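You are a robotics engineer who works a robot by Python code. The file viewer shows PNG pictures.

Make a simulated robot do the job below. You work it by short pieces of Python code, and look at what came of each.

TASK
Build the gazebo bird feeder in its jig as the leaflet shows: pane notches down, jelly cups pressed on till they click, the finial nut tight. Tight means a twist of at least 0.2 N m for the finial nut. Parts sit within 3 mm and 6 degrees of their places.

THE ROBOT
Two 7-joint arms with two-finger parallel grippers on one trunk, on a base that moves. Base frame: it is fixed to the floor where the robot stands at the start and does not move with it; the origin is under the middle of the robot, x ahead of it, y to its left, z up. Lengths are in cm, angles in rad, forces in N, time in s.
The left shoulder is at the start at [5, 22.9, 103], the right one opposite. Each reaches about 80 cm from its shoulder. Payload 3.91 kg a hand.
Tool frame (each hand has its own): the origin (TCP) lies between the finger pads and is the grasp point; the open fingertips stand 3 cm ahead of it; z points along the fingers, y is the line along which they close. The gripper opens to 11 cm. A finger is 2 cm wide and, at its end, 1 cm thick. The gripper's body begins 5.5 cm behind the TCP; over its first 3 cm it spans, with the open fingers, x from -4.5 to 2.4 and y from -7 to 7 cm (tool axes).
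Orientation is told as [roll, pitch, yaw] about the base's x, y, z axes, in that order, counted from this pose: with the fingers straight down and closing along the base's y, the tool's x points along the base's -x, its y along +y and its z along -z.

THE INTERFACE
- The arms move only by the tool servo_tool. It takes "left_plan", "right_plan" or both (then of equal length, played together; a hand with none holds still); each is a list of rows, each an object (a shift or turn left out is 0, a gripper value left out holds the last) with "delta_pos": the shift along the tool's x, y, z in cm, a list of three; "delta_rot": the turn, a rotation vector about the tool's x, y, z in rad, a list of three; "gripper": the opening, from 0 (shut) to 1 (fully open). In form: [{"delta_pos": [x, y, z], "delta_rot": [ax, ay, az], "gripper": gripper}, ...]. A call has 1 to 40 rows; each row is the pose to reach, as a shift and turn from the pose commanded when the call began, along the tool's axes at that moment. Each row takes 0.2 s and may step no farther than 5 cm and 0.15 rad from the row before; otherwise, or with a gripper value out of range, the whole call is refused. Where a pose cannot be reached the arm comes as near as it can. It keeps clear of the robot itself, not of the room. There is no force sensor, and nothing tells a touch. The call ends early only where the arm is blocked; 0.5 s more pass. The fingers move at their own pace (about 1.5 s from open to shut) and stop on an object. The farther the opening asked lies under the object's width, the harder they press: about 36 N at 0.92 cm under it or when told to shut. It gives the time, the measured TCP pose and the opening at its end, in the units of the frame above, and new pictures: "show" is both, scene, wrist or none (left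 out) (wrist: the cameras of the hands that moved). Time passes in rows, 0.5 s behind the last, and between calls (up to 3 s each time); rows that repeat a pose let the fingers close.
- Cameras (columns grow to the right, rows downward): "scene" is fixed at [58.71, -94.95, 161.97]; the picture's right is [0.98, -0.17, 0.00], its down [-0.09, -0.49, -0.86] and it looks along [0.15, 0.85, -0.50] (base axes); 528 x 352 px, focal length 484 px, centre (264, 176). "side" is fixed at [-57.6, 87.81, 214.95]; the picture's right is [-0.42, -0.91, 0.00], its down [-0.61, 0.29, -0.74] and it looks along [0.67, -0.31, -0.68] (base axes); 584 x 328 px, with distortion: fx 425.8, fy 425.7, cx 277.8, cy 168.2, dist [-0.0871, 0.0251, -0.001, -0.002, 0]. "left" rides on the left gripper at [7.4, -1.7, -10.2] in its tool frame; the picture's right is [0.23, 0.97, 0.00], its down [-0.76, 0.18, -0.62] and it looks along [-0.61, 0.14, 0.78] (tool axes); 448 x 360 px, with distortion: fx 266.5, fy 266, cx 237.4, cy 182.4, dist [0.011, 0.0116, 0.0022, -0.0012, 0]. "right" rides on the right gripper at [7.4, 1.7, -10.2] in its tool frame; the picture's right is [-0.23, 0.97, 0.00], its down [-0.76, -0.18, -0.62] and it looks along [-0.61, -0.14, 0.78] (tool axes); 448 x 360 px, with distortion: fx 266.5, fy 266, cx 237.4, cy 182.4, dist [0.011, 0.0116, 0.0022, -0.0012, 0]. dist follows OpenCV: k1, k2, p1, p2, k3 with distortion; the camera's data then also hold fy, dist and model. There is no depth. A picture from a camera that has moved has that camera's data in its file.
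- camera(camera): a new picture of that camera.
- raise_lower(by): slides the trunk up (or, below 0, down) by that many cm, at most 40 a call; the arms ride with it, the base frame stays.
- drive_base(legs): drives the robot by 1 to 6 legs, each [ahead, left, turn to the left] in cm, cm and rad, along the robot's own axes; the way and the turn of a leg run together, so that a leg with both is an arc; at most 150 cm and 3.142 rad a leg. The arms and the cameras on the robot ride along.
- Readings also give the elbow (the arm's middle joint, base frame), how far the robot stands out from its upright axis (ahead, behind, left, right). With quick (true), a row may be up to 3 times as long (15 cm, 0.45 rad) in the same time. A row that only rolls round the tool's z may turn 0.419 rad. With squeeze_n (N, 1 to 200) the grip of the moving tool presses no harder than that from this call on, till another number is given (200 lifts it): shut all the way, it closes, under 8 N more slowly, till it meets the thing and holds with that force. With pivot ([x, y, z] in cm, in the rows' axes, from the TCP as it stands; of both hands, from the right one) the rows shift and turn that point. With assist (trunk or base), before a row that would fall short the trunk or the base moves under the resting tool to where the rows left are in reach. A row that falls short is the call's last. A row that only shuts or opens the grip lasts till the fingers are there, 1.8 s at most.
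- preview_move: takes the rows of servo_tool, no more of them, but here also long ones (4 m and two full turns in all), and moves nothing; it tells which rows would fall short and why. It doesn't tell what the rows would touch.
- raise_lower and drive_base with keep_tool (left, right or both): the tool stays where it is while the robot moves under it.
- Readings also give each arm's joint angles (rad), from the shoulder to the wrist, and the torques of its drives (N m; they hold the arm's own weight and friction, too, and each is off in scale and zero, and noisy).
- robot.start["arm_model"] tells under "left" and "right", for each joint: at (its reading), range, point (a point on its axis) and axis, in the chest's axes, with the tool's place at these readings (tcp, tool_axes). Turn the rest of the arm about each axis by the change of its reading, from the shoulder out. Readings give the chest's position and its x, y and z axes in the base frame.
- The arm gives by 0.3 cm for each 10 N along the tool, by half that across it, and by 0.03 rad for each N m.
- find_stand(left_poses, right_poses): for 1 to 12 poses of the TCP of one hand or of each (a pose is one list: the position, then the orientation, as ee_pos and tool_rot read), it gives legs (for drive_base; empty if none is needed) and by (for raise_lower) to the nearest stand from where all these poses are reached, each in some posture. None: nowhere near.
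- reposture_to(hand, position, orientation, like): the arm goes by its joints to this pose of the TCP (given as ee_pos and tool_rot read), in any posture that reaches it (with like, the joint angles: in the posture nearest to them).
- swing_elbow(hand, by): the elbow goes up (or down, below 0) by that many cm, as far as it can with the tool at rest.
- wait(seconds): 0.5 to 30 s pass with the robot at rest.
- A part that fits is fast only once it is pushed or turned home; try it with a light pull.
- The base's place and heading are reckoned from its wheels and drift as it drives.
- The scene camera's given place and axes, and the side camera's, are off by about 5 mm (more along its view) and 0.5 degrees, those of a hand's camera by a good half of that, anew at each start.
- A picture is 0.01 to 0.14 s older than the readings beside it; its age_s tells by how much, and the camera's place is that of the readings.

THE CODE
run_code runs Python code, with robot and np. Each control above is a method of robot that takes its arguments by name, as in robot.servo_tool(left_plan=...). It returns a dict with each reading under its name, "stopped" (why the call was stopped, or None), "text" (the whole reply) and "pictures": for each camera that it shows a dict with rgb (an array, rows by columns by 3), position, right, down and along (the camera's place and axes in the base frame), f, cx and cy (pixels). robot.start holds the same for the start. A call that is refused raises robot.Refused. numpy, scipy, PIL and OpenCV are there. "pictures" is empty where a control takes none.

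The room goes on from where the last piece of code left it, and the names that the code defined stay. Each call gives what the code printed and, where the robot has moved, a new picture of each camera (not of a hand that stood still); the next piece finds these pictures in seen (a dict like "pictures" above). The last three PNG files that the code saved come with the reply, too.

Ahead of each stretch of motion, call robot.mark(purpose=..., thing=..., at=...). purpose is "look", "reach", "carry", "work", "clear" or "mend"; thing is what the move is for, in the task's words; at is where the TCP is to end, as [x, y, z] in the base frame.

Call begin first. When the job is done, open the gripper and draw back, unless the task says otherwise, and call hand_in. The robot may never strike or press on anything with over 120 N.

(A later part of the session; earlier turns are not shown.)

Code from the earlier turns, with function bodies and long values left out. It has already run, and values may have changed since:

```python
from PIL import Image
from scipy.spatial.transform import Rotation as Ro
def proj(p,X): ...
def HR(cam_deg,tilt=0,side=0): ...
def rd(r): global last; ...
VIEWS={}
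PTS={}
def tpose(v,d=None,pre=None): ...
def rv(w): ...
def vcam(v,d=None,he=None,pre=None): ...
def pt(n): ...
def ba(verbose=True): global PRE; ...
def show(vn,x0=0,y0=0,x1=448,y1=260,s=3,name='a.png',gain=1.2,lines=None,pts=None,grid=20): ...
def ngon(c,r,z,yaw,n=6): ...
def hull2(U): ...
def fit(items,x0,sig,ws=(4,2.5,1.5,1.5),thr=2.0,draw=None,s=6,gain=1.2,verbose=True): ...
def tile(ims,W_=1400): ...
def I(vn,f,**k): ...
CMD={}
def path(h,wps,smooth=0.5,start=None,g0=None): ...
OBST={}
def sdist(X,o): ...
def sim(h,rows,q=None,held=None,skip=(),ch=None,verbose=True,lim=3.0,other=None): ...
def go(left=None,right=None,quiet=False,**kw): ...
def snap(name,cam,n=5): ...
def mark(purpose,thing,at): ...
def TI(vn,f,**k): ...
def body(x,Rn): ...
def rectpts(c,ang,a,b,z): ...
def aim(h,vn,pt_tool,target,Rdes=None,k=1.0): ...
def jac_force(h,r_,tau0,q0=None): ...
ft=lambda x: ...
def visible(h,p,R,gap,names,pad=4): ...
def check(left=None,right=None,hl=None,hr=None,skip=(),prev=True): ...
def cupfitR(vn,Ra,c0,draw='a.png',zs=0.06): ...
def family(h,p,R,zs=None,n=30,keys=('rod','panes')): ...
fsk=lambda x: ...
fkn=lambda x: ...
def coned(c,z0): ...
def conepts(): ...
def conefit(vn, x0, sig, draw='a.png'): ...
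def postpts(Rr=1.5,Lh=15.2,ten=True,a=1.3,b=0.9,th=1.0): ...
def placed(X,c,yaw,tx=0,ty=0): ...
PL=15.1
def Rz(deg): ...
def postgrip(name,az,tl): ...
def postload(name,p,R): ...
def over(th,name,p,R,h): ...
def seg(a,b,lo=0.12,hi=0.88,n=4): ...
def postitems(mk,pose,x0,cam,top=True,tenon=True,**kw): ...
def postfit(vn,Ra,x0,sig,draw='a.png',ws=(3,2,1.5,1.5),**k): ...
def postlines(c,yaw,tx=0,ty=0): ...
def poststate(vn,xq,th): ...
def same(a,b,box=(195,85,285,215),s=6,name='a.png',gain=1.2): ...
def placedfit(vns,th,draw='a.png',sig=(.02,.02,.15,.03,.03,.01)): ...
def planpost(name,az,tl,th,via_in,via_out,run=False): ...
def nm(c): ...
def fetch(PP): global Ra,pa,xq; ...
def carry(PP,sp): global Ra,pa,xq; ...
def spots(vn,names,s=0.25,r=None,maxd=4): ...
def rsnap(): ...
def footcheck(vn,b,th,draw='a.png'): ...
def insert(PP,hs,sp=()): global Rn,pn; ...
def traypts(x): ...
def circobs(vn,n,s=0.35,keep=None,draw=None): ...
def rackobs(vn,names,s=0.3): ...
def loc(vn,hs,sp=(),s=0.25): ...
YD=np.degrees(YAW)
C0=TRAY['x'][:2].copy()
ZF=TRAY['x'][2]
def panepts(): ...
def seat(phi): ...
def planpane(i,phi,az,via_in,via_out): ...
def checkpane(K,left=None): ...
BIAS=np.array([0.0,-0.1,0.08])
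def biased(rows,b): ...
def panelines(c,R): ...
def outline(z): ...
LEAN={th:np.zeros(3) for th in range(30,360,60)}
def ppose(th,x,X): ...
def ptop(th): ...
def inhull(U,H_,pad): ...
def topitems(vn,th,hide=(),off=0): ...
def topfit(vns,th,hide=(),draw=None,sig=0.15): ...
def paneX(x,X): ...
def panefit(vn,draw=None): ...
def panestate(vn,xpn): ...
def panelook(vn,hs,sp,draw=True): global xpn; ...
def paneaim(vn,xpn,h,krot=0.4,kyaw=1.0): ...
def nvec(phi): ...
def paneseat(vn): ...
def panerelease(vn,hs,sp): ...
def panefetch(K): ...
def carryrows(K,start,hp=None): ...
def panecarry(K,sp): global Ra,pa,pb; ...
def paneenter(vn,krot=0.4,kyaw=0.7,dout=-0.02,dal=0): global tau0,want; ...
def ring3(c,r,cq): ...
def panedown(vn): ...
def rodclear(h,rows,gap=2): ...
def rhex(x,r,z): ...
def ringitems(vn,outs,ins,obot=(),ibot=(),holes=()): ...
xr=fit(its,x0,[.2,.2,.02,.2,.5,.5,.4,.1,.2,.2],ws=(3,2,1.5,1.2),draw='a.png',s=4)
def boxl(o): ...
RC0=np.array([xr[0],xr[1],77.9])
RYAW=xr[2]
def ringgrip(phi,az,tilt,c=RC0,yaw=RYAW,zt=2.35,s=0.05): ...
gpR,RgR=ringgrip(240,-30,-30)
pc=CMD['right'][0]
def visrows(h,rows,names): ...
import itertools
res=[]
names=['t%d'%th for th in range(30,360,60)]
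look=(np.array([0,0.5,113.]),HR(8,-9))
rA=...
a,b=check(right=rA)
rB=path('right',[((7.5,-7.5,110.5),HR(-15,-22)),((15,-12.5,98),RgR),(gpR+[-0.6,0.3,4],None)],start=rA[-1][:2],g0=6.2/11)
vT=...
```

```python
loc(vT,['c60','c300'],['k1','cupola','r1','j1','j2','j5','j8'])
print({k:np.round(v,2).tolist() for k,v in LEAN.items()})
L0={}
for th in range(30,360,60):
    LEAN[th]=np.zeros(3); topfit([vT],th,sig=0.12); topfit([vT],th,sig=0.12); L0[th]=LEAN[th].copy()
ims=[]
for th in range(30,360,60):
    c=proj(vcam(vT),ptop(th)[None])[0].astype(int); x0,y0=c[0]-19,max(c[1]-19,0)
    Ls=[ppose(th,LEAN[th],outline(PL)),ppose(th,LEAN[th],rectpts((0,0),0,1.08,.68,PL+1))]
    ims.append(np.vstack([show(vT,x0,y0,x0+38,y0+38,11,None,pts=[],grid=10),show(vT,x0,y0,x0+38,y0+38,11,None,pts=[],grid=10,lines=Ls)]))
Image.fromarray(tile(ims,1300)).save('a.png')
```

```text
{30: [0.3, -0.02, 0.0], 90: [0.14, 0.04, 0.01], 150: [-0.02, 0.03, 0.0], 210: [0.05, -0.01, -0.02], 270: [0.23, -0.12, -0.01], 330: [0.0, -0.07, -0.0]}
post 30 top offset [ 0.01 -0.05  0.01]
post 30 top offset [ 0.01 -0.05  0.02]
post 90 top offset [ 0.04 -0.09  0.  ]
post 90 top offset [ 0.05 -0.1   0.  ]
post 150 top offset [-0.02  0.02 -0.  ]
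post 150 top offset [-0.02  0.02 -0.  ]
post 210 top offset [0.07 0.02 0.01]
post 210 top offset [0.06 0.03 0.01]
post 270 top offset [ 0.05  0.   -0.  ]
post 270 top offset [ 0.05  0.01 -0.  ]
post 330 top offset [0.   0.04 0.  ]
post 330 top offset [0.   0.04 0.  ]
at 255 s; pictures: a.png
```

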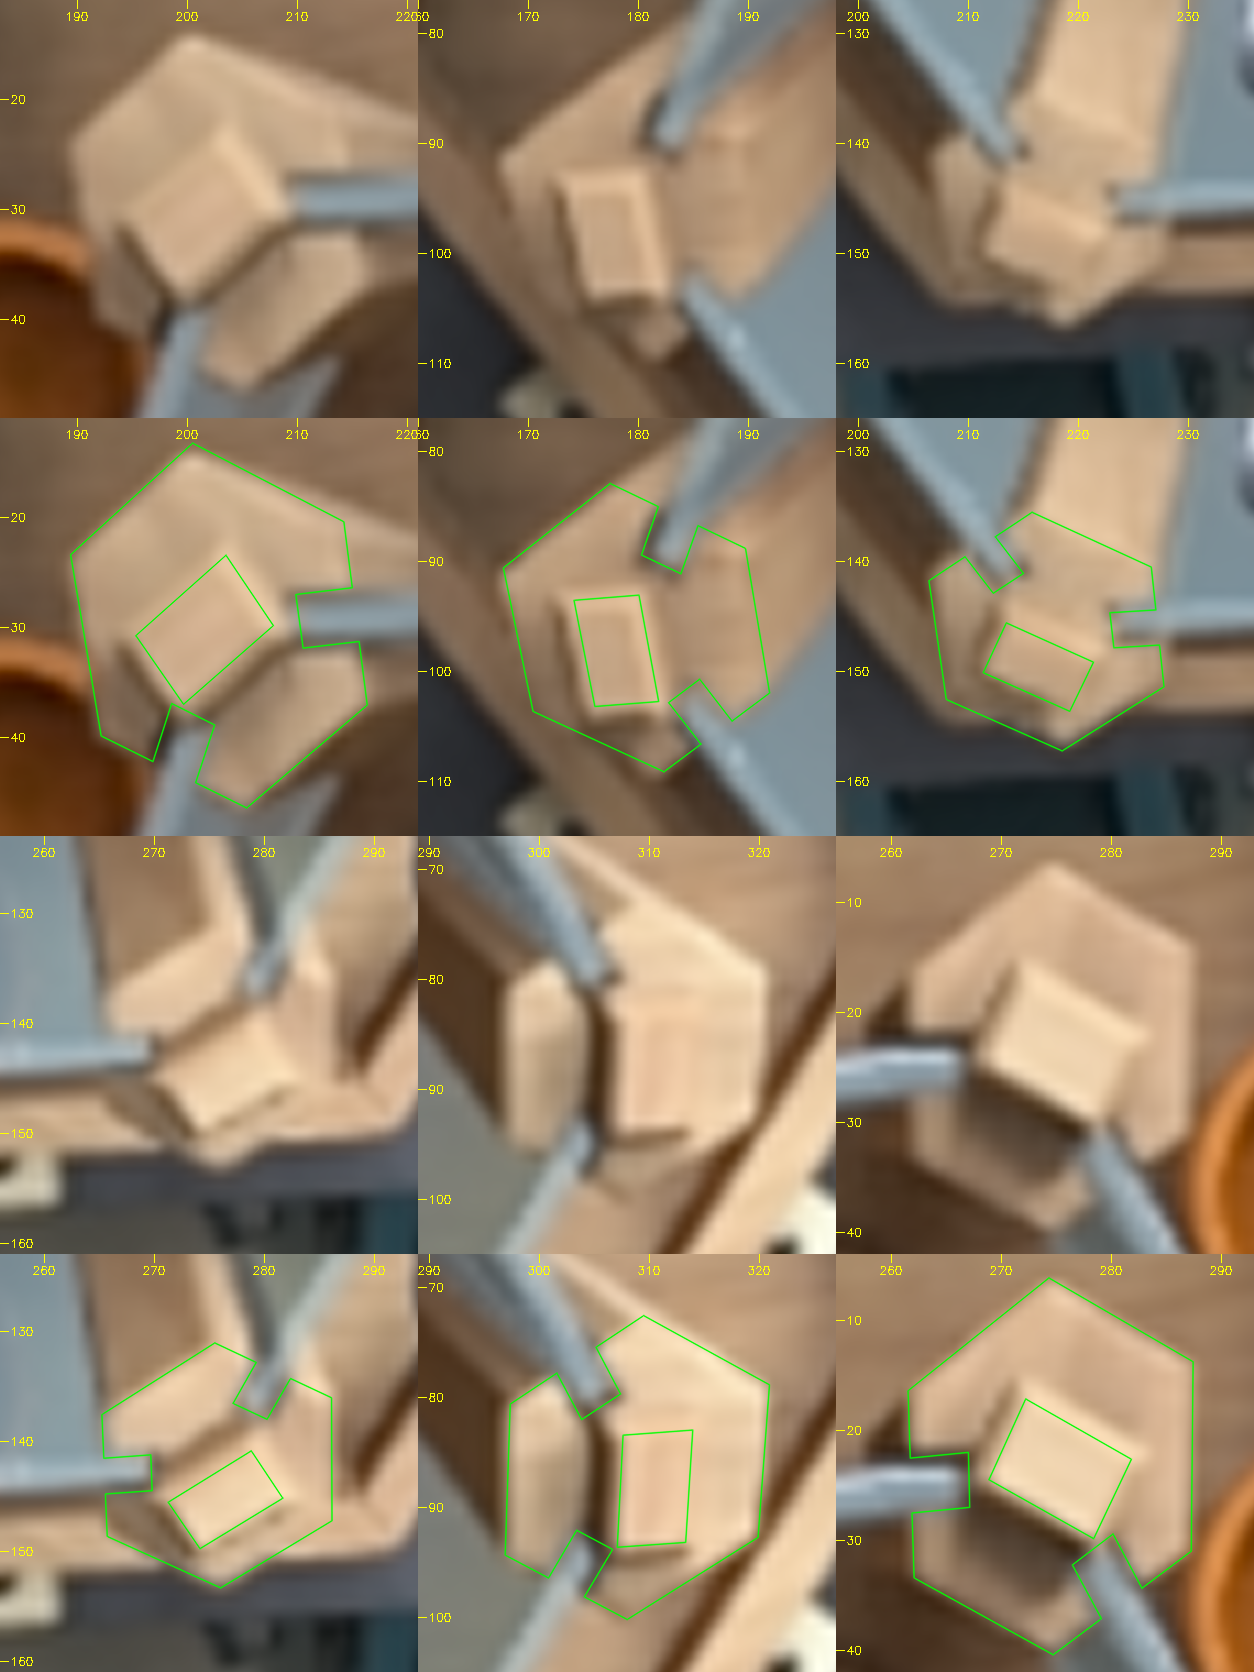

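```python
rB=path('right',[((7.5,-7.5,110.5),HR(-15,-22)),((15,-12.5,98),RgR),(gpR+[-0.5,0.3,4.5],None),(gpR+[-0.1,0.05,2.8],None,dict(v=8))])
go(right=biased(rB,BIAS)); vG0=nm('R'); snap(vG0,'right',8)
def ringlines(x): return [rhex(x,x[4],x[3]),rhex(x,x[5],x[3])]+[rectpts(rhex(x,x[7],0)[i][:2],x[2]+np.pi/6+i*np.pi/3+np.pi/2,x[8],x[9],x[3]) for i in range(6)]
show(vG0,name='b.png',pts=[],lines=[np.vstack([seg(L[i],L[i+1],0,1,6) for i in range(len(L)-1)]) for L in ringlines(xr)]);
```

```text
t 258.1 right at [ 18.94 -12.53  82.74] err [ 0.02  0.07 -0.08] [-4.  1. -1.] gap 6.16 q [ 1.48  0.12 -2.19  1.06 -1.96  1.    1.78] chest z 119.53
at 258 s; pictures: scene, right, side, b.png
```

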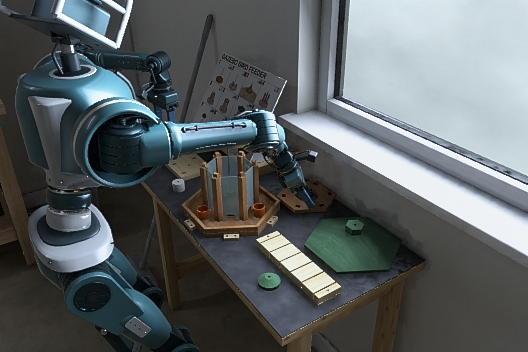

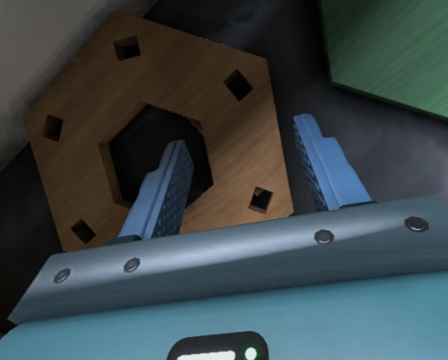

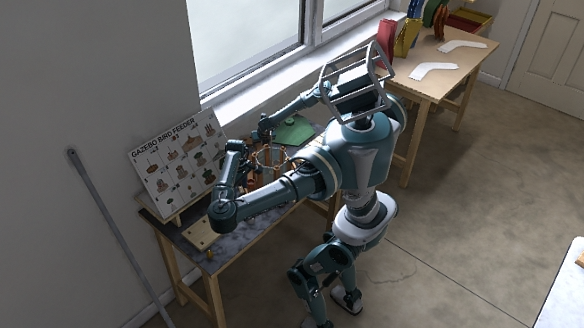

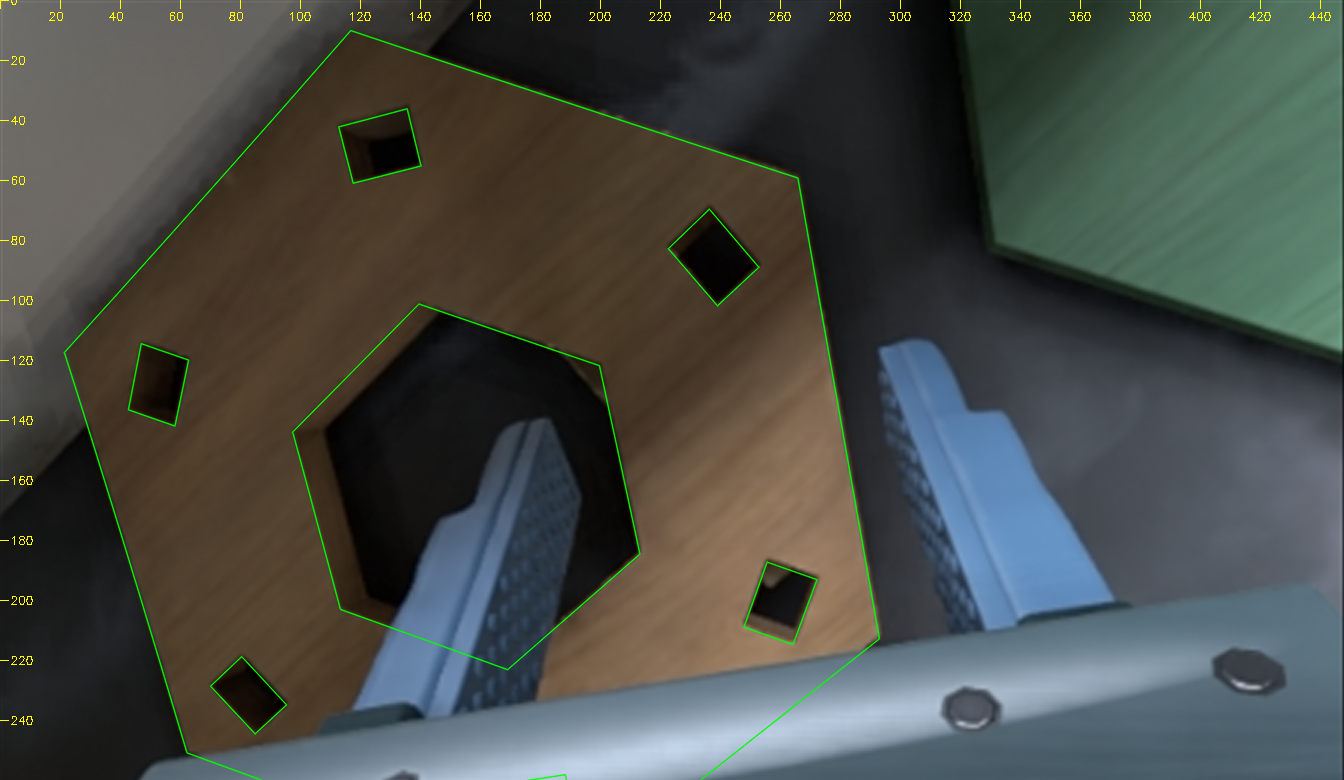

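```python
RD=dict(ro=9.78,ri=4.19,rh=7.49,a=1.55,b=1.15,t=1.2)
def ringM(D=RD):
    # ring frame: origin at the centre of the top face
    O=ngon((0,0),D['ro'],0,np.pi/6); In=ngon((0,0),D['ri'],0,np.pi/6); Hc=ngon((0,0),D['rh'],0,np.pi/6)
    return O,In,[rectpts(Hc[i][:2],np.pi/6+i*np.pi/3+np.pi/2,D['a'],D['b'],0) for i in range(6)]
def ringfit(vn,p0,R0,outs=(0,3,4,5),ins=(0,3,4,5),holes=(0,1,3,4,5),dims=False,draw='a.png',sig=None):
    DD=lambda x:dict(RD,ro=x[6],ri=x[7],a=x[8],b=x[9]) if dims else RD
    its=[]
    for i in outs: its.append(TI(vn,lambda x,i=i:body(x,R0)(seg(*ringM(DD(x))[0][i:i+2],.06,.94,10)),line=True,thr=1.5))
    for i in ins: its.append(TI(vn,lambda x,i=i:body(x,R0)(seg(*ringM(DD(x))[1][i:i+2],.1,.9,8)),line=True,thr=1.5))
    for i in holes: its.append(TI(vn,lambda x,i=i:body(x,R0)(ringM(DD(x))[2][i]),thr=1.5))
    x=fit(its,list(p0)+[0,0,0]+([RD[k] for k in ('ro','ri','a','b')] if dims else []),(sig or [.3,.3,.3,.02,.02,.02])+([.1]*4 if dims else []),ws=(4,2.5,1.5,1.5),draw=draw,s=3,gain=2)
    return np.array(x[:3]),rv(np.array(x[3:6]))@R0,x
p,R=tpose(VIEWS[vG0]); RP=np.array([xr[0],xr[1],78.52]); RR=Rz(np.degrees(RYAW))
pr,Rr,x=ringfit(vG0,R.T@(RP-p),R.T@RR,dims=True)
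print('ring by this view',p+R@pr,np.round(Ro.from_matrix(R@Rr).as_rotvec()*1e3,1))
```

```text
fit [-0.99, -6.085, 4.285, 0.001, -0.004, -0.002, 9.774, 4.196, 1.594, 1.189] +- [0.006, 0.005, 0.012, 0.001, 0.001, 0.001, 0.006, 0.007, 0.009, 0.009] n/mad [(82, 0.08), (92, 0.1), (92, 0.12), (79, 0.44), (33, 0.08), (33, 0.09), (33, 0.18), (32, 0.32), (53, 0.12), (47, 0.11), (56, 0.14), (61, 0.06), (59, 0.09)]
ring by this view [23.08 -7.94 78.53] [ 1.5  4.1 -5.6]
at 258 s; pictures: a.png
```

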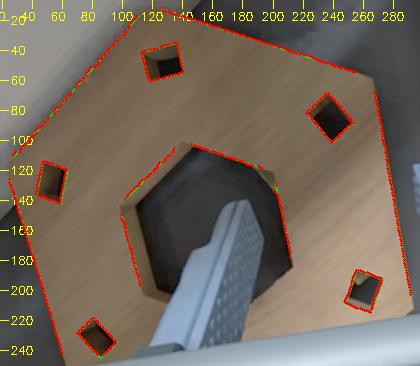

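```python
RD.update(ro=9.78,ri=4.2,a=1.6,b=1.2)
cR=p+R@pr-[0,0,0.6]; gp2,Rg2=ringgrip(240,-30,-30,cR,-0.0065)
pc,Rc=CMD['right']; tgt=gp2-(p-pc); print(tgt,pc)
go(right=path('right',[(tgt,None,dict(v=6))]))
tauE=np.array(last['right_joint torques'])
go(right=[(*CMD['right'],0.0)],squeeze_n=200); vG1=nm('R'); snap(vG1,'right',8)
p,R=tpose(VIEWS[vG1]); pr,Rr,x=ringfit(vG1,R.T@(cR+[0,0,.6]-p),R.T@RR)
print('ring',p+R@pr,np.round(Ro.from_matrix(R@Rr).as_rotvec()*1e3,1),'force',jac_force('right',last,tauE))
```

```text
[ 19.08 -12.68  80.02] [ 18.92 -12.6   82.82]
t 259.5 right at [ 19.   -12.54  80.04] err [-0.09  0.14  0.02] [-4.  1. -2.] gap 6.16 q [ 1.41  0.09 -2.2   0.97 -1.97  0.96  1.76] chest z 119.53
t 260.5 right at [ 18.99 -12.54  80.03] err [-0.1   0.14  0.01] [-4.  1. -2.] gap 4.82 q [ 1.41  0.09 -2.2   0.97 -1.97  0.96  1.76] chest z 119.53
fit [0.249, -6.06, 1.791, 0.0, -0.002, -0.001] +- [0.004, 0.004, 0.009, 0.001, 0.001, 0.001] n/mad [(46, 0.06), (46, 0.15), (85, 0.11), (44, 0.44), (38, 0.16), (5, 0.31), (40, 0.16), (37, 0.3), (64, 0.14), (27, 0.09), (35, 0.15), (73, 0.13), (71, 0.07)]
ring [23.08 -7.88 78.52] [ 0.5  1.8 -7.1] force [ 0.22 -0.05  0.8 ]
at 261 s; pictures: scene, right, side, a.png
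```

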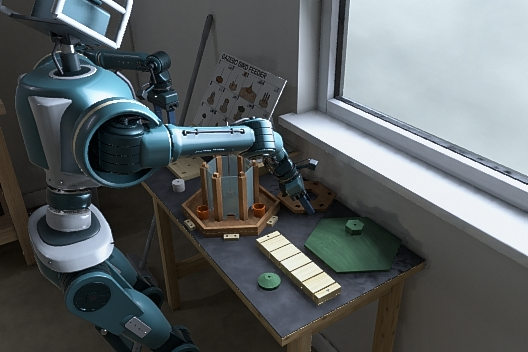

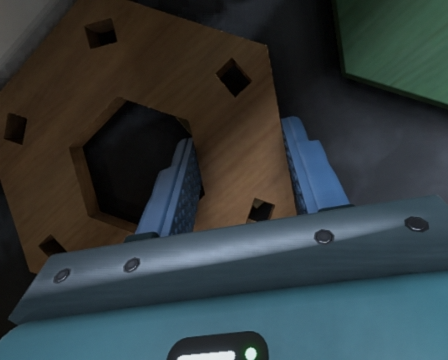

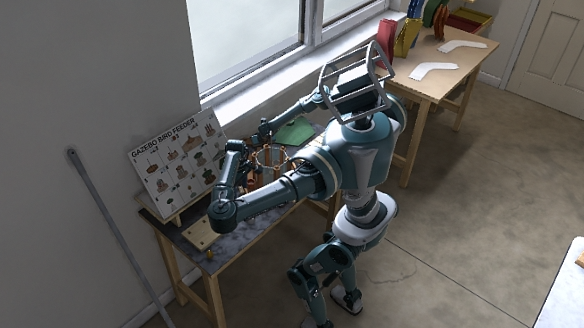

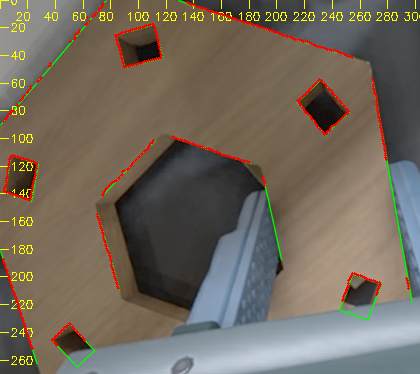

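```python
def ringpts():
    P=[]
    for r in (4.2,7,9.78):
        O=ngon((0,0),r,0,np.pi/6); P+= [seg(O[i],O[i+1],0,1,10) for i in range(6)]
    P=np.vstack(P); return np.vstack([P,P-[0,0,1.2]])
OBST.pop('ring',None)
ldR=(pr+ringpts()@Rr.T,0.0)
Rh=Rz(YD)@Rr.T; print(np.round(Ro.from_matrix(Rh@CMD['right'][1].T).as_rotvec()*1e3,1))
TC=np.r_[C0[:2]+np.mean([L0[th][:2] for th in L0],0),0]; print(TC)
ZS=ZF+PL; print(ZS)
hc=lambda c:np.array(c)-Rh@pr
pc,Rc=CMD['right']
hov=hc(TC+[0,0,ZS+1.0+1.2+0.8])+[-0.05,-0.13,0.03]
rC=path('right',[(pc+[0,0,2.5],None,dict(v=8)),(hc((20.5,-11,84.5)),None),(hc((14.5,-14.5,92)),None),(hc((11.5,-13,102)),None),(hc((8,-9.5,110.5)),None),(hc((1.5,-1,112)),Rh),(hc((-0.35,0.6,108.5)),None,dict(v=12)),(hov+[-0.2,-0.35,4],None,dict(v=12)),(hov,None,dict(v=7))],g0=0)
GR=lambda rows,g:[(r[0],r[1],g/11) for r in rows]
a,b=check(right=GR(rC,4.83),hr=ldR)
print(rodclear('right',rC,4.83)); print([round(float(sdist(r[0]+ldR[0]@r[1].T,OBST['rod']).min()),1) for r in rC]); print([round(float(sdist(r[0]+ldR[0]@r[1].T,OBST['sill']).min()),1) for r in rC])
```

```text
[-5.5 -0.7 -2.1]
[-0.09  1.03  0.  ]
92.71085793760369
right 25 rows; ik err 0.01@23 margin(joint,row) (0.36, 3, 5) q [ 1.95  0.04 -2.09  2.03 -1.77  1.38  2.5 ] elbow [ -8. -24. 130.] 
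   near: {'tray/load': (1.2, 1), 'table/hand': (1.5, 0), 'table/load': (1.9, 0), 'wall/load': (0.7, 0), 'sill/hand': (2.4, 1), 'P330/arm': (1.7, 0), 'bat1/hand': (-0.1, 0), 'bat1/load': (0.3, 0), 'bat2/load': (0.4, 0), 'sill/load': (2.7, 6), 'rod/load': (2.7, 16), 'rod/hand': (1.7, 24), 'P330/load': (0.8, 24), 'P270/hand': (1.7, 24), 'P270/load': (0.8, 24), 'P30/load': (0.8, 24), 'P90/load': (0.8, 24), 'P210/hand': (1.8, 24), 'P210/load': (0.8, 24), 'P150/load': (0.8, 24), 'K240/hand': (1.7, 24), 'K300/load': (2.1, 24), 'K240/load': (2.1, 24), 'K0/load': (2.1, 24), 'K180/load': (2.1, 24), 'K60/load': (2.1, 24), 'K120/load': (2.1, 24)}
   arms apart (17.2, 24)
   preview every row is in reach
[11.9, 11.9, 11.8, 11.8, 11.9, 12.1, 12.2, 12.6, 11.8, 11.6, 11.5, 11.2, 10.7, 8.2, 5.6, 3.8, 3.0, 2.7, 2.4, 2.4, 1.9, 1.8, 1.7, 1.7, 1.7]
[15.0, 15.0, 14.6, 13.9, 13.0, 12.3, 11.7, 11.0, 9.9, 8.6, 6.9, 4.8, 3.3, 3.5, 3.4, 2.9, 2.7, 2.7, 2.7, 2.7, 2.8, 2.9, 3.0, 3.1, 3.1]
[15.1, 14.2, 12.5, 10.3, 7.6, 4.8, 2.7, 3.6, 4.7, 6.5, 9.4, 12.4, 15.0, 17.1, 18.6, 19.2, 18.9, 18.3, 17.7, 17.4, 17.3, 17.2, 17.2, 17.1, 17.1]
at 261 s; pictures: scene, side
```

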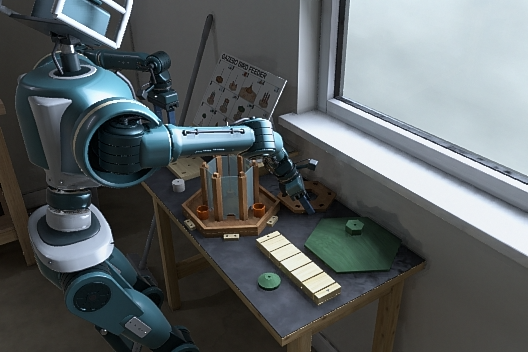

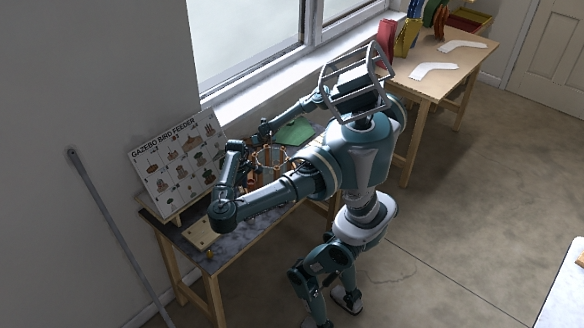

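```python
mark('carry','top ring',hc(TC+[0,0,ZS+1.2]))
go(right=path('right',[(pc+[0,0,2.0],None,dict(v=8)),(hc((22,-9.3,83)),None,dict(v=10))],g0=0)); vG2=nm('R'); snap(vG2,'right',6)
pr2,Rr2,x=ringfit(vG2,pr,Rr); dro=Ro.from_matrix(Rr2@Rr.T).as_rotvec(); print('moved in hand',pr2-pr,dro*1e3)
if np.linalg.norm(dro)<0.04:
    pr,Rr=pr2,Rr2; Rh=Rz(YD)@Rr.T; hov=hc(TC+[0,0,ZS+1.0+1.2+1.0])+[-0.05,-0.13,0.03]
    rC=path('right',[(hc((19.5,-11.8,86)),None),(hc((14.5,-14.5,92)),None),(hc((11.5,-13,102)),None),(hc((8,-9.5,110.5)),None),(hc((1.5,-1,112)),Rh),(hc((-0.35,0.6,108.5)),None,dict(v=12)),(hov+[-0.2,-0.35,4],None,dict(v=12)),(hov,None,dict(v=7))],g0=0)
    cl=[min(round(float(sdist(r[0]+ldR[0]@r[1].T,OBST[k]).min()),1) for r in rC) for k in ('rod','sill','P330')]; print(cl)
    if min(cl[:2])>2:
        go(right=rC); vG3=nm('R'); snap(vG3,'right',8)
        al=['c60','c180','c300','knob','k1','k2','cap','cupola','sh1','r1','rodtop']+['j%d'%i for i in range(1,9)]
        vis=visible('right',*tpose(VIEWS[vG3]),4.83,al); print(vis); show(vG3,name='b.png',pts=[pt(n) for n in vis])
```

```text
t 262.0 right at [ 17.91 -13.78  84.28] err [-0.05  0.16 -0.17] [-4.  4. -2.] gap 4.82 q [ 1.53  0.19 -2.18  1.2  -1.98  1.03  1.82] chest z 119.53
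fit [0.253, -6.065, 1.793, -0.001, -0.002, -0.001] +- [0.004, 0.004, 0.009, 0.001, 0.001, 0.001] n/mad [(46, 0.06), (47, 0.09), (85, 0.11), (75, 0.08), (38, 0.17), (5, 0.28), (38, 0.3), (37, 0.7), (49, 0.16), (27, 0.19), (35, 0.06), (72, 0.18), (71, 0.21)]
moved in hand [ 0.   -0.01  0.  ] [-0.84 -1.88 -0.69]
[2.6, 2.9, 1.1]
t 266.6 right at [-4.27 -3.75 97.3 ] err [-0.09  0.   -0.08] [-1.  4.  2.] gap 4.82 q [ 1.96  0.04 -2.09  2.03 -1.76  1.37  2.5 ] chest z 119.49
{'c60': [119, 172], 'c300': [226, 69], 'k1': [337, 26], 'sh1': [15, 164], 'j1': [104, 184], 'j2': [99, 167], 'j3': [121, 73], 'j4': [135, 59], 'j5': [252, 40], 'j6': [233, 34], 'j8': [320, 121]}
at 267 s; pictures: scene, right, side, a.png, b.png
```

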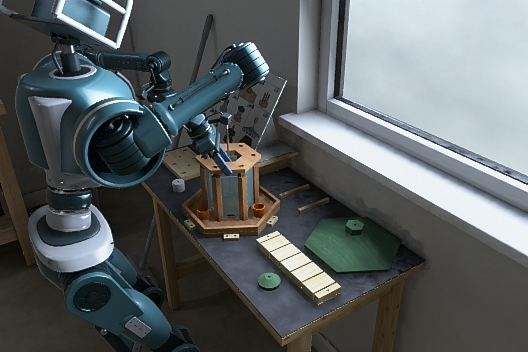

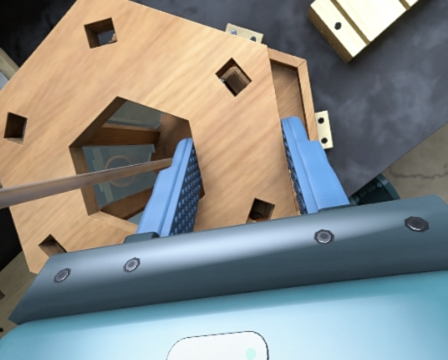

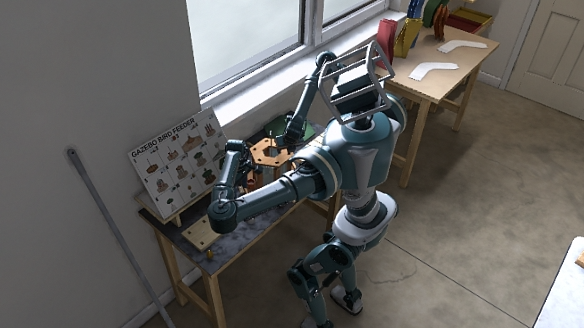

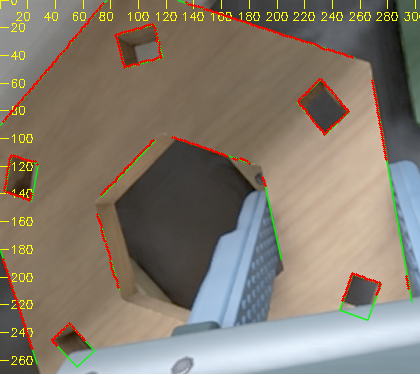

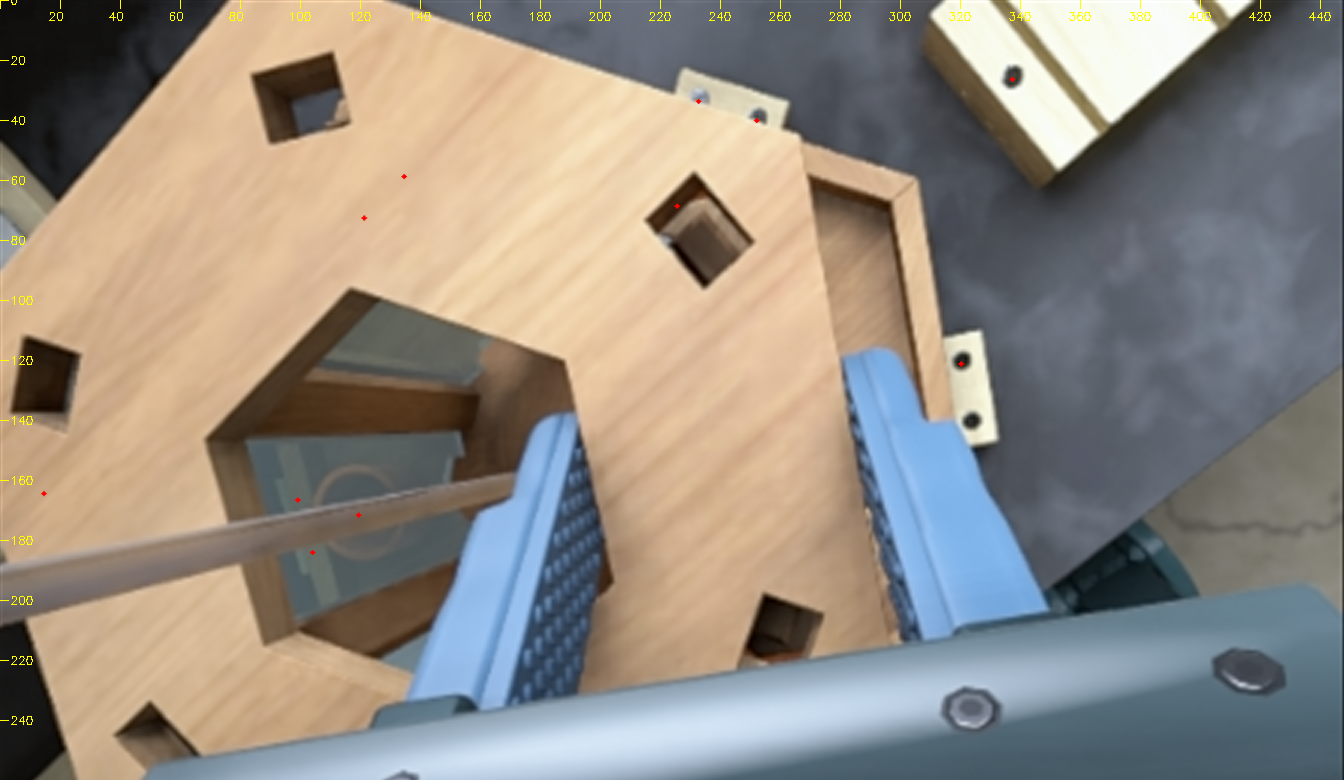

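```python
def rodsil(cam,z0,z1,r=0.3,n=12,c0=None,c1=None):
    c0=np.r_[C0[:2],ZF] if c0 is None else c0; c1=pt('rodtop') if c1 is None else c1
    zs=np.linspace(z0,z1,n); A=c0+np.outer((zs-c0[2])/(c1[2]-c0[2]),c1-c0); d=cam[:2]-A[:,:2].mean(0); D=np.linalg.norm(d); d/=D; t=np.array([-d[1],d[0]]); s=r/D
    return [A+np.r_[r*(s*d+sg*np.sqrt(1-s*s)*t),0] for sg in (1,-1)]
print(pt('rodtop'),pt('knob'),C0)
spots(vG3,['k1','j5','j8','j7'],0.35); ba(False)
pr,Rr,x=ringfit(vG3,pr,Rr,draw=None)
def ringstate(vn):
    p,R=tpose(VIEWS[vn]); c=p+R@pr; Rw=R@Rr; print(vn,'ring - place',np.round(c-TC-[0,0,ZS+1.2],3),'rot mrad',np.round(Ro.from_matrix(Rw@Rz(YD).T).as_rotvec()*1e3,1),'track',p-CMD['right'][0]); return c,Rw
ringstate(vG3)
def feedlines(vn):
    cam=vcam(vn)['position']; Ls=rodsil(cam,86,103)
    for th in (270,330,30,210): Ls+=[ppose(th,LEAN[th],rectpts((0,0),0,1.08,.68,PL+1)),ppose(th,LEAN[th],rectpts((0,0),0,1.4,1.0,PL+0.85))]
    for th in (330,30,90):
        Hx=ngon((0,0),1.5,PL,0)
        for i in (1,2): Ls.append(ppose(th,LEAN[th],seg(Hx[i],Hx[i]-[0,0,PL],0,1,6)))
    return Ls
Ls=feedlines(vG3)
Image.fromarray(tile([show(vG3,0,90,210,230,6,None,pts=[],lines=Ls),show(vG3,208,50,258,100,12,None,pts=[],lines=Ls,grid=10),show(vG3,208,50,258,100,12,None,pts=[],grid=10)],1300)).save('a.png')
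```

```text
[ -0.1    1.02 106.8 ] [-0.18  1.06 83.67] [-0.11  1.04]
fit [0.264, -6.066, 1.805, 0.001, 0.001, 0.001] +- [0.004, 0.004, 0.008, 0.001, 0.001, 0.001] n/mad [(42, 0.08), (47, 0.3), (84, 0.03), (75, 0.06), (35, 0.05), (5, 0.27), (40, 0.14), (37, 0.06), (62, 0.15), (28, 0.12), (35, 0.2), (73, 0.14), (71, 0.09)]
R91 ring - place [-0.18 -0.04  1.94] rot mrad [0.8 3.7 0.8] track [-0.13  0.09 -0.07]
at 267 s; pictures: a.png
```

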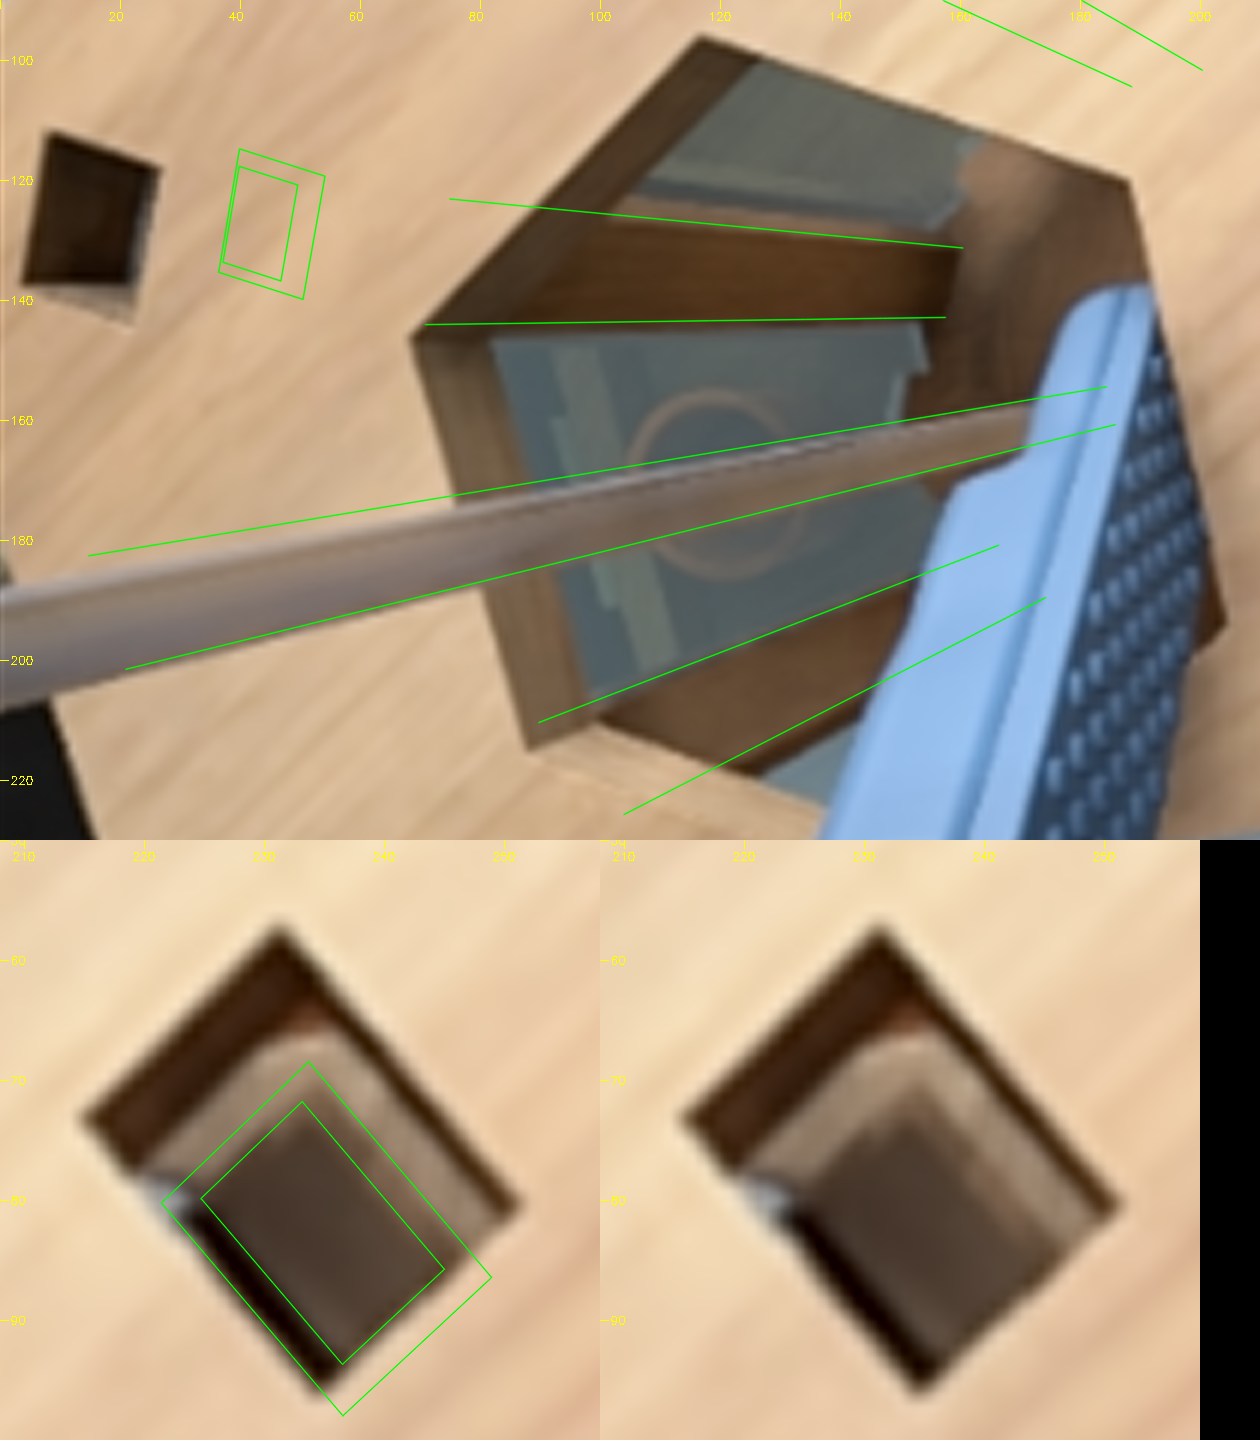

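```python
def feedfit(vn,draw='a.png',ten=(270,),zrod=(87.5,103.5)):
    cam=vcam(vn)['position']; c=np.r_[C0[:2],ZS]
    T=lambda x,X:c+(X-c)@rv(np.array([x[3],x[4],x[2]])).T+[x[0],x[1],0]
    p,R=tpose(VIEWS[vn]); O,In,Hs=ringM(); cq=vcam(vn); hin=[hull2(proj(cq,p+(pr+(X-[0,0,dz])@Rr.T)@R.T))[1] for X in (In,) for dz in (0,1.2)]
    kin=lambda U,N:inhull(U,hin[0],-2)&inhull(U,hin[1],-2)
    its=[I(vn,lambda x,k=k:T(x,rodsil(cam,*zrod,r=x[5],n=30)[k]),line=True,thr=2) for k in (0,1)]
    Hx=ngon((0,0),1.5,PL,0)
    for th,i in ((30,1),(30,2),(90,1),(90,2)): its.append(I(vn,lambda x,th=th,i=i:T(x,ppose(th,LEAN[th],seg(Hx[i],Hx[i]-[0,0,PL],0.05,.95,20))),line=True,thr=2,keep=kin,s=1.5))
    for th in ten:
        i=(th-30)//60; hh=[hull2(proj(cq,p+(pr+(Hs[i]-[0,0,dz])@Rr.T)@R.T))[1] for dz in (0,1.2)]
        its.append(I(vn,lambda x,th=th:T(x,ppose(th,LEAN[th],rectpts((0,0),0,1.08,.68,PL+1))),thr=1,keep=lambda U,N,hh=hh:inhull(U,hh[0],-1.5)&inhull(U,hh[1],-1.5)))
    return fit(its,[0,0,0,0,0,0.29],[.08,.08,.004,.002,.002,.02],ws=(3,2,1.5,1.5),draw=draw,s=5)
xf=feedfit(vG3)
```

```text
fit [-0.031, 0.025, 0.007, -0.001, -0.001, 0.287] +- [0.01, 0.016, 0.002, 0.002, 0.001, 0.003] n/mad [(71, 0.13), (107, 0.09), (45, 0.75), (36, 0.15), (13, 0.26), (34, 0.64), (21, 0.28)]
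at 267 s; pictures: a.png
```

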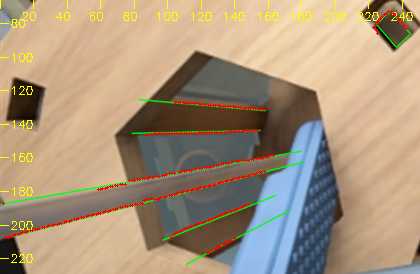

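```python
c,Rw=ringstate(vG3); pc,Rc=CMD['right']; p,R=tpose(VIEWS[vG3])
dR=rv(np.array([-0.0004,-0.002,0.003])); tgtc=TC+[xf[0],xf[1],ZS+1.2]
pS=tgtc-dR@R@pr-(p-pc); RS=dR@Rc; print(pS,pc)
tau0=np.array(last['right_joint torques'])
go(right=path('right',[(pS+[0,0,1.25],RS,dict(v=2)),(pS+[0,0,0.55],None,dict(v=1.5))],g0=0)); vG4=nm('R'); snap(vG4,'right',8)
print('force',jac_force('right',last,tau0))
spots(vG4,['k1','j5','j8','j7'],0.35); ba(False); pr4,Rr4,x=ringfit(vG4,pr,Rr,draw=None); print('in hand',pr4-pr,Ro.from_matrix(Rr4@Rr.T).as_rotvec()*1e3); ringstate(vG4)
def holezoom(vn,name='a.png'):
    p,R=tpose(VIEWS[vn]); ims=[]
    for i in (0,5,4,3,1):
        c=proj(vcam(vn),(p+R@(pr+Rr@ringM()[2][i][:4].mean(0)))[None])[0].astype(int); x0,y0=max(c[0]-25,0),max(c[1]-25,0)
        ims.append(show(vn,x0,y0,x0+50,y0+50,8,None,pts=[],grid=10,gain=1.3))
    Image.fromarray(tile(ims,1250)).save(name)
holezoom(vG4)
```

```text
R91 ring - place [-0.18 -0.04  1.94] rot mrad [0.8 3.7 0.8] track [-0.13  0.09 -0.07]
[-4.02 -3.69 95.44] [-4.19 -3.75 97.38]
t 268.2 right at [-4.14 -3.53 95.94] err [-0.11  0.16 -0.05] [-1.  6. -1.] gap 4.82 q [ 1.93  0.02 -2.11  2.01 -1.79  1.36  2.52] chest z 119.49
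force [-0.7   0.34 -0.3 ]
fit [0.261, -6.07, 1.812, 0.0, 0.0, 0.0] +- [0.004, 0.004, 0.008, 0.001, 0.001, 0.001] n/mad [(43, 0.1), (46, 0.26), (84, 0.06), (75, 0.07), (34, 0.06), (5, 0.27), (40, 0.18), (37, 0.06), (62, 0.18), (28, 0.13), (33, 0.17), (73, 0.11), (71, 0.07)]
in hand [-0.   -0.    0.01] [0.31 0.34 0.34]
R92 ring - place [-0.04  0.07  0.56] rot mrad [-0.2  2.5  0.3] track [-0.15  0.16 -0.05]
at 268 s; pictures: scene, right, side, a.png
```

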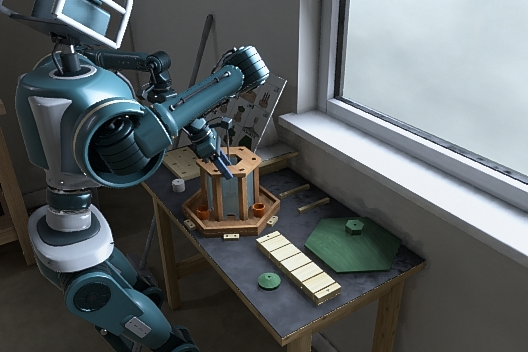

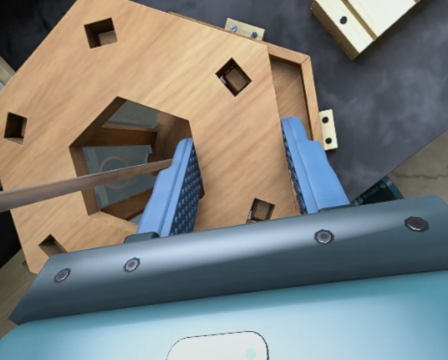

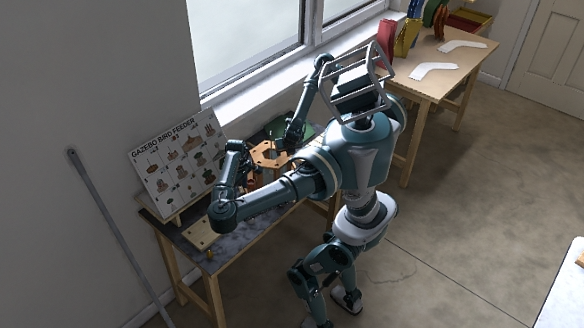

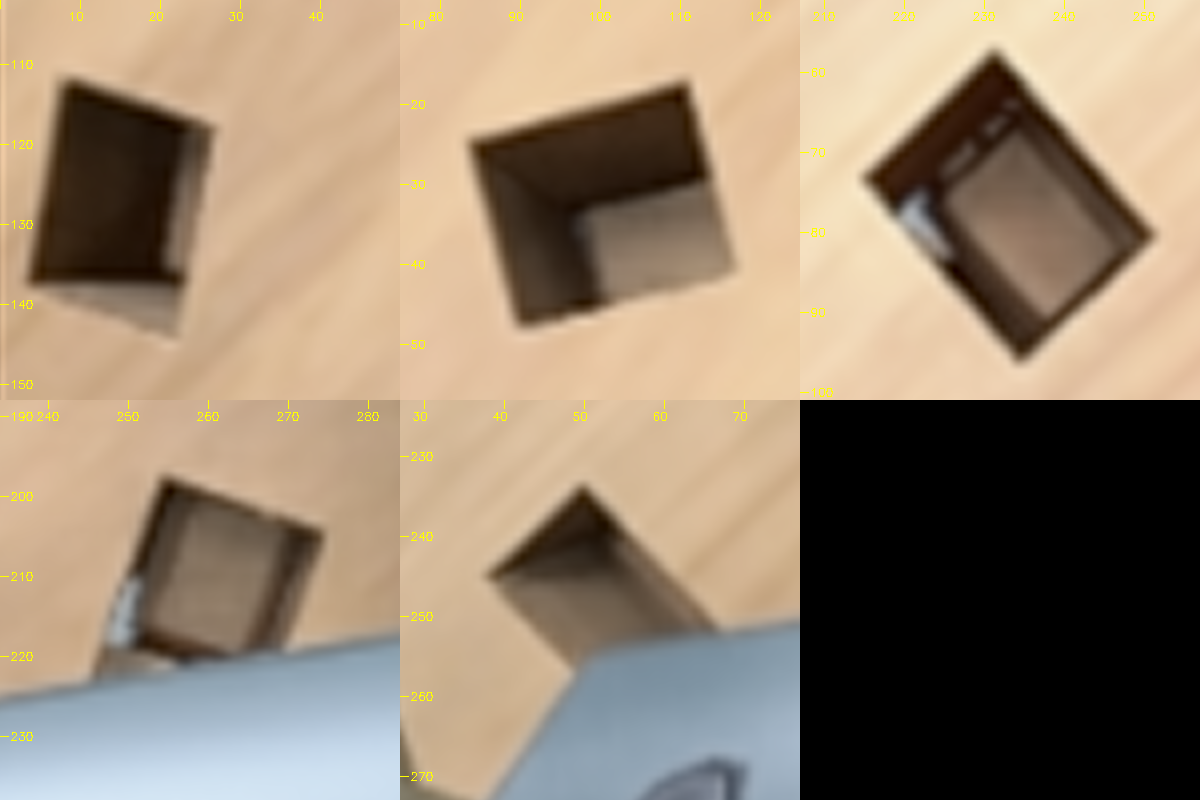

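```python
pS=pS+[0.01,-0.04,0]
mark('work','top ring',pS)
go(right=path('right',[(pS-[0,0,0.25],None,dict(v=2))],g0=0)); vG5=nm('R'); snap(vG5,'right',8)
print('force',jac_force('right',last,tau0))
spots(vG5,['k1','j5','j8','j7'],0.35); ba(False); pr4,Rr4,x=ringfit(vG5,pr,Rr,draw=None); print('in hand',pr4-pr,Ro.from_matrix(Rr4@Rr.T).as_rotvec()*1e3); ringstate(vG5)
holezoom(vG5)
snap('S22','scene',6); show('S22',180,125,280,200,10,'b.png',pts=[]);
```

```text
t 269.7 right at [-4.15 -3.5  95.4 ] err [-0.14  0.23  0.21] [-2. -0. -4.] gap 4.82 q [ 1.92  0.01 -2.13  2.   -1.81  1.36  2.53] chest z 119.5
force [-1.87 -0.11 -5.87]
fit [0.273, -6.069, 1.815, 0.001, -0.007, 0.001] +- [0.004, 0.004, 0.008, 0.001, 0.001, 0.001] n/mad [(37, 0.12), (46, 0.28), (85, 0.06), (75, 0.06), (35, 0.09), (5, 0.23), (40, 0.09), (37, 0.06), (61, 0.12), (28, 0.25), (36, 0.12), (73, 0.16), (70, 0.12)]
in hand [ 0.01 -0.    0.01] [ 0.79 -7.23  1.25]
R93 ring - place [ 0.01  0.14 -0.01] rot mrad [-2.2 -4.7 -1.5] track [-0.14  0.28  0.16]
at 270 s; pictures: scene, right, side, a.png, b.png
```

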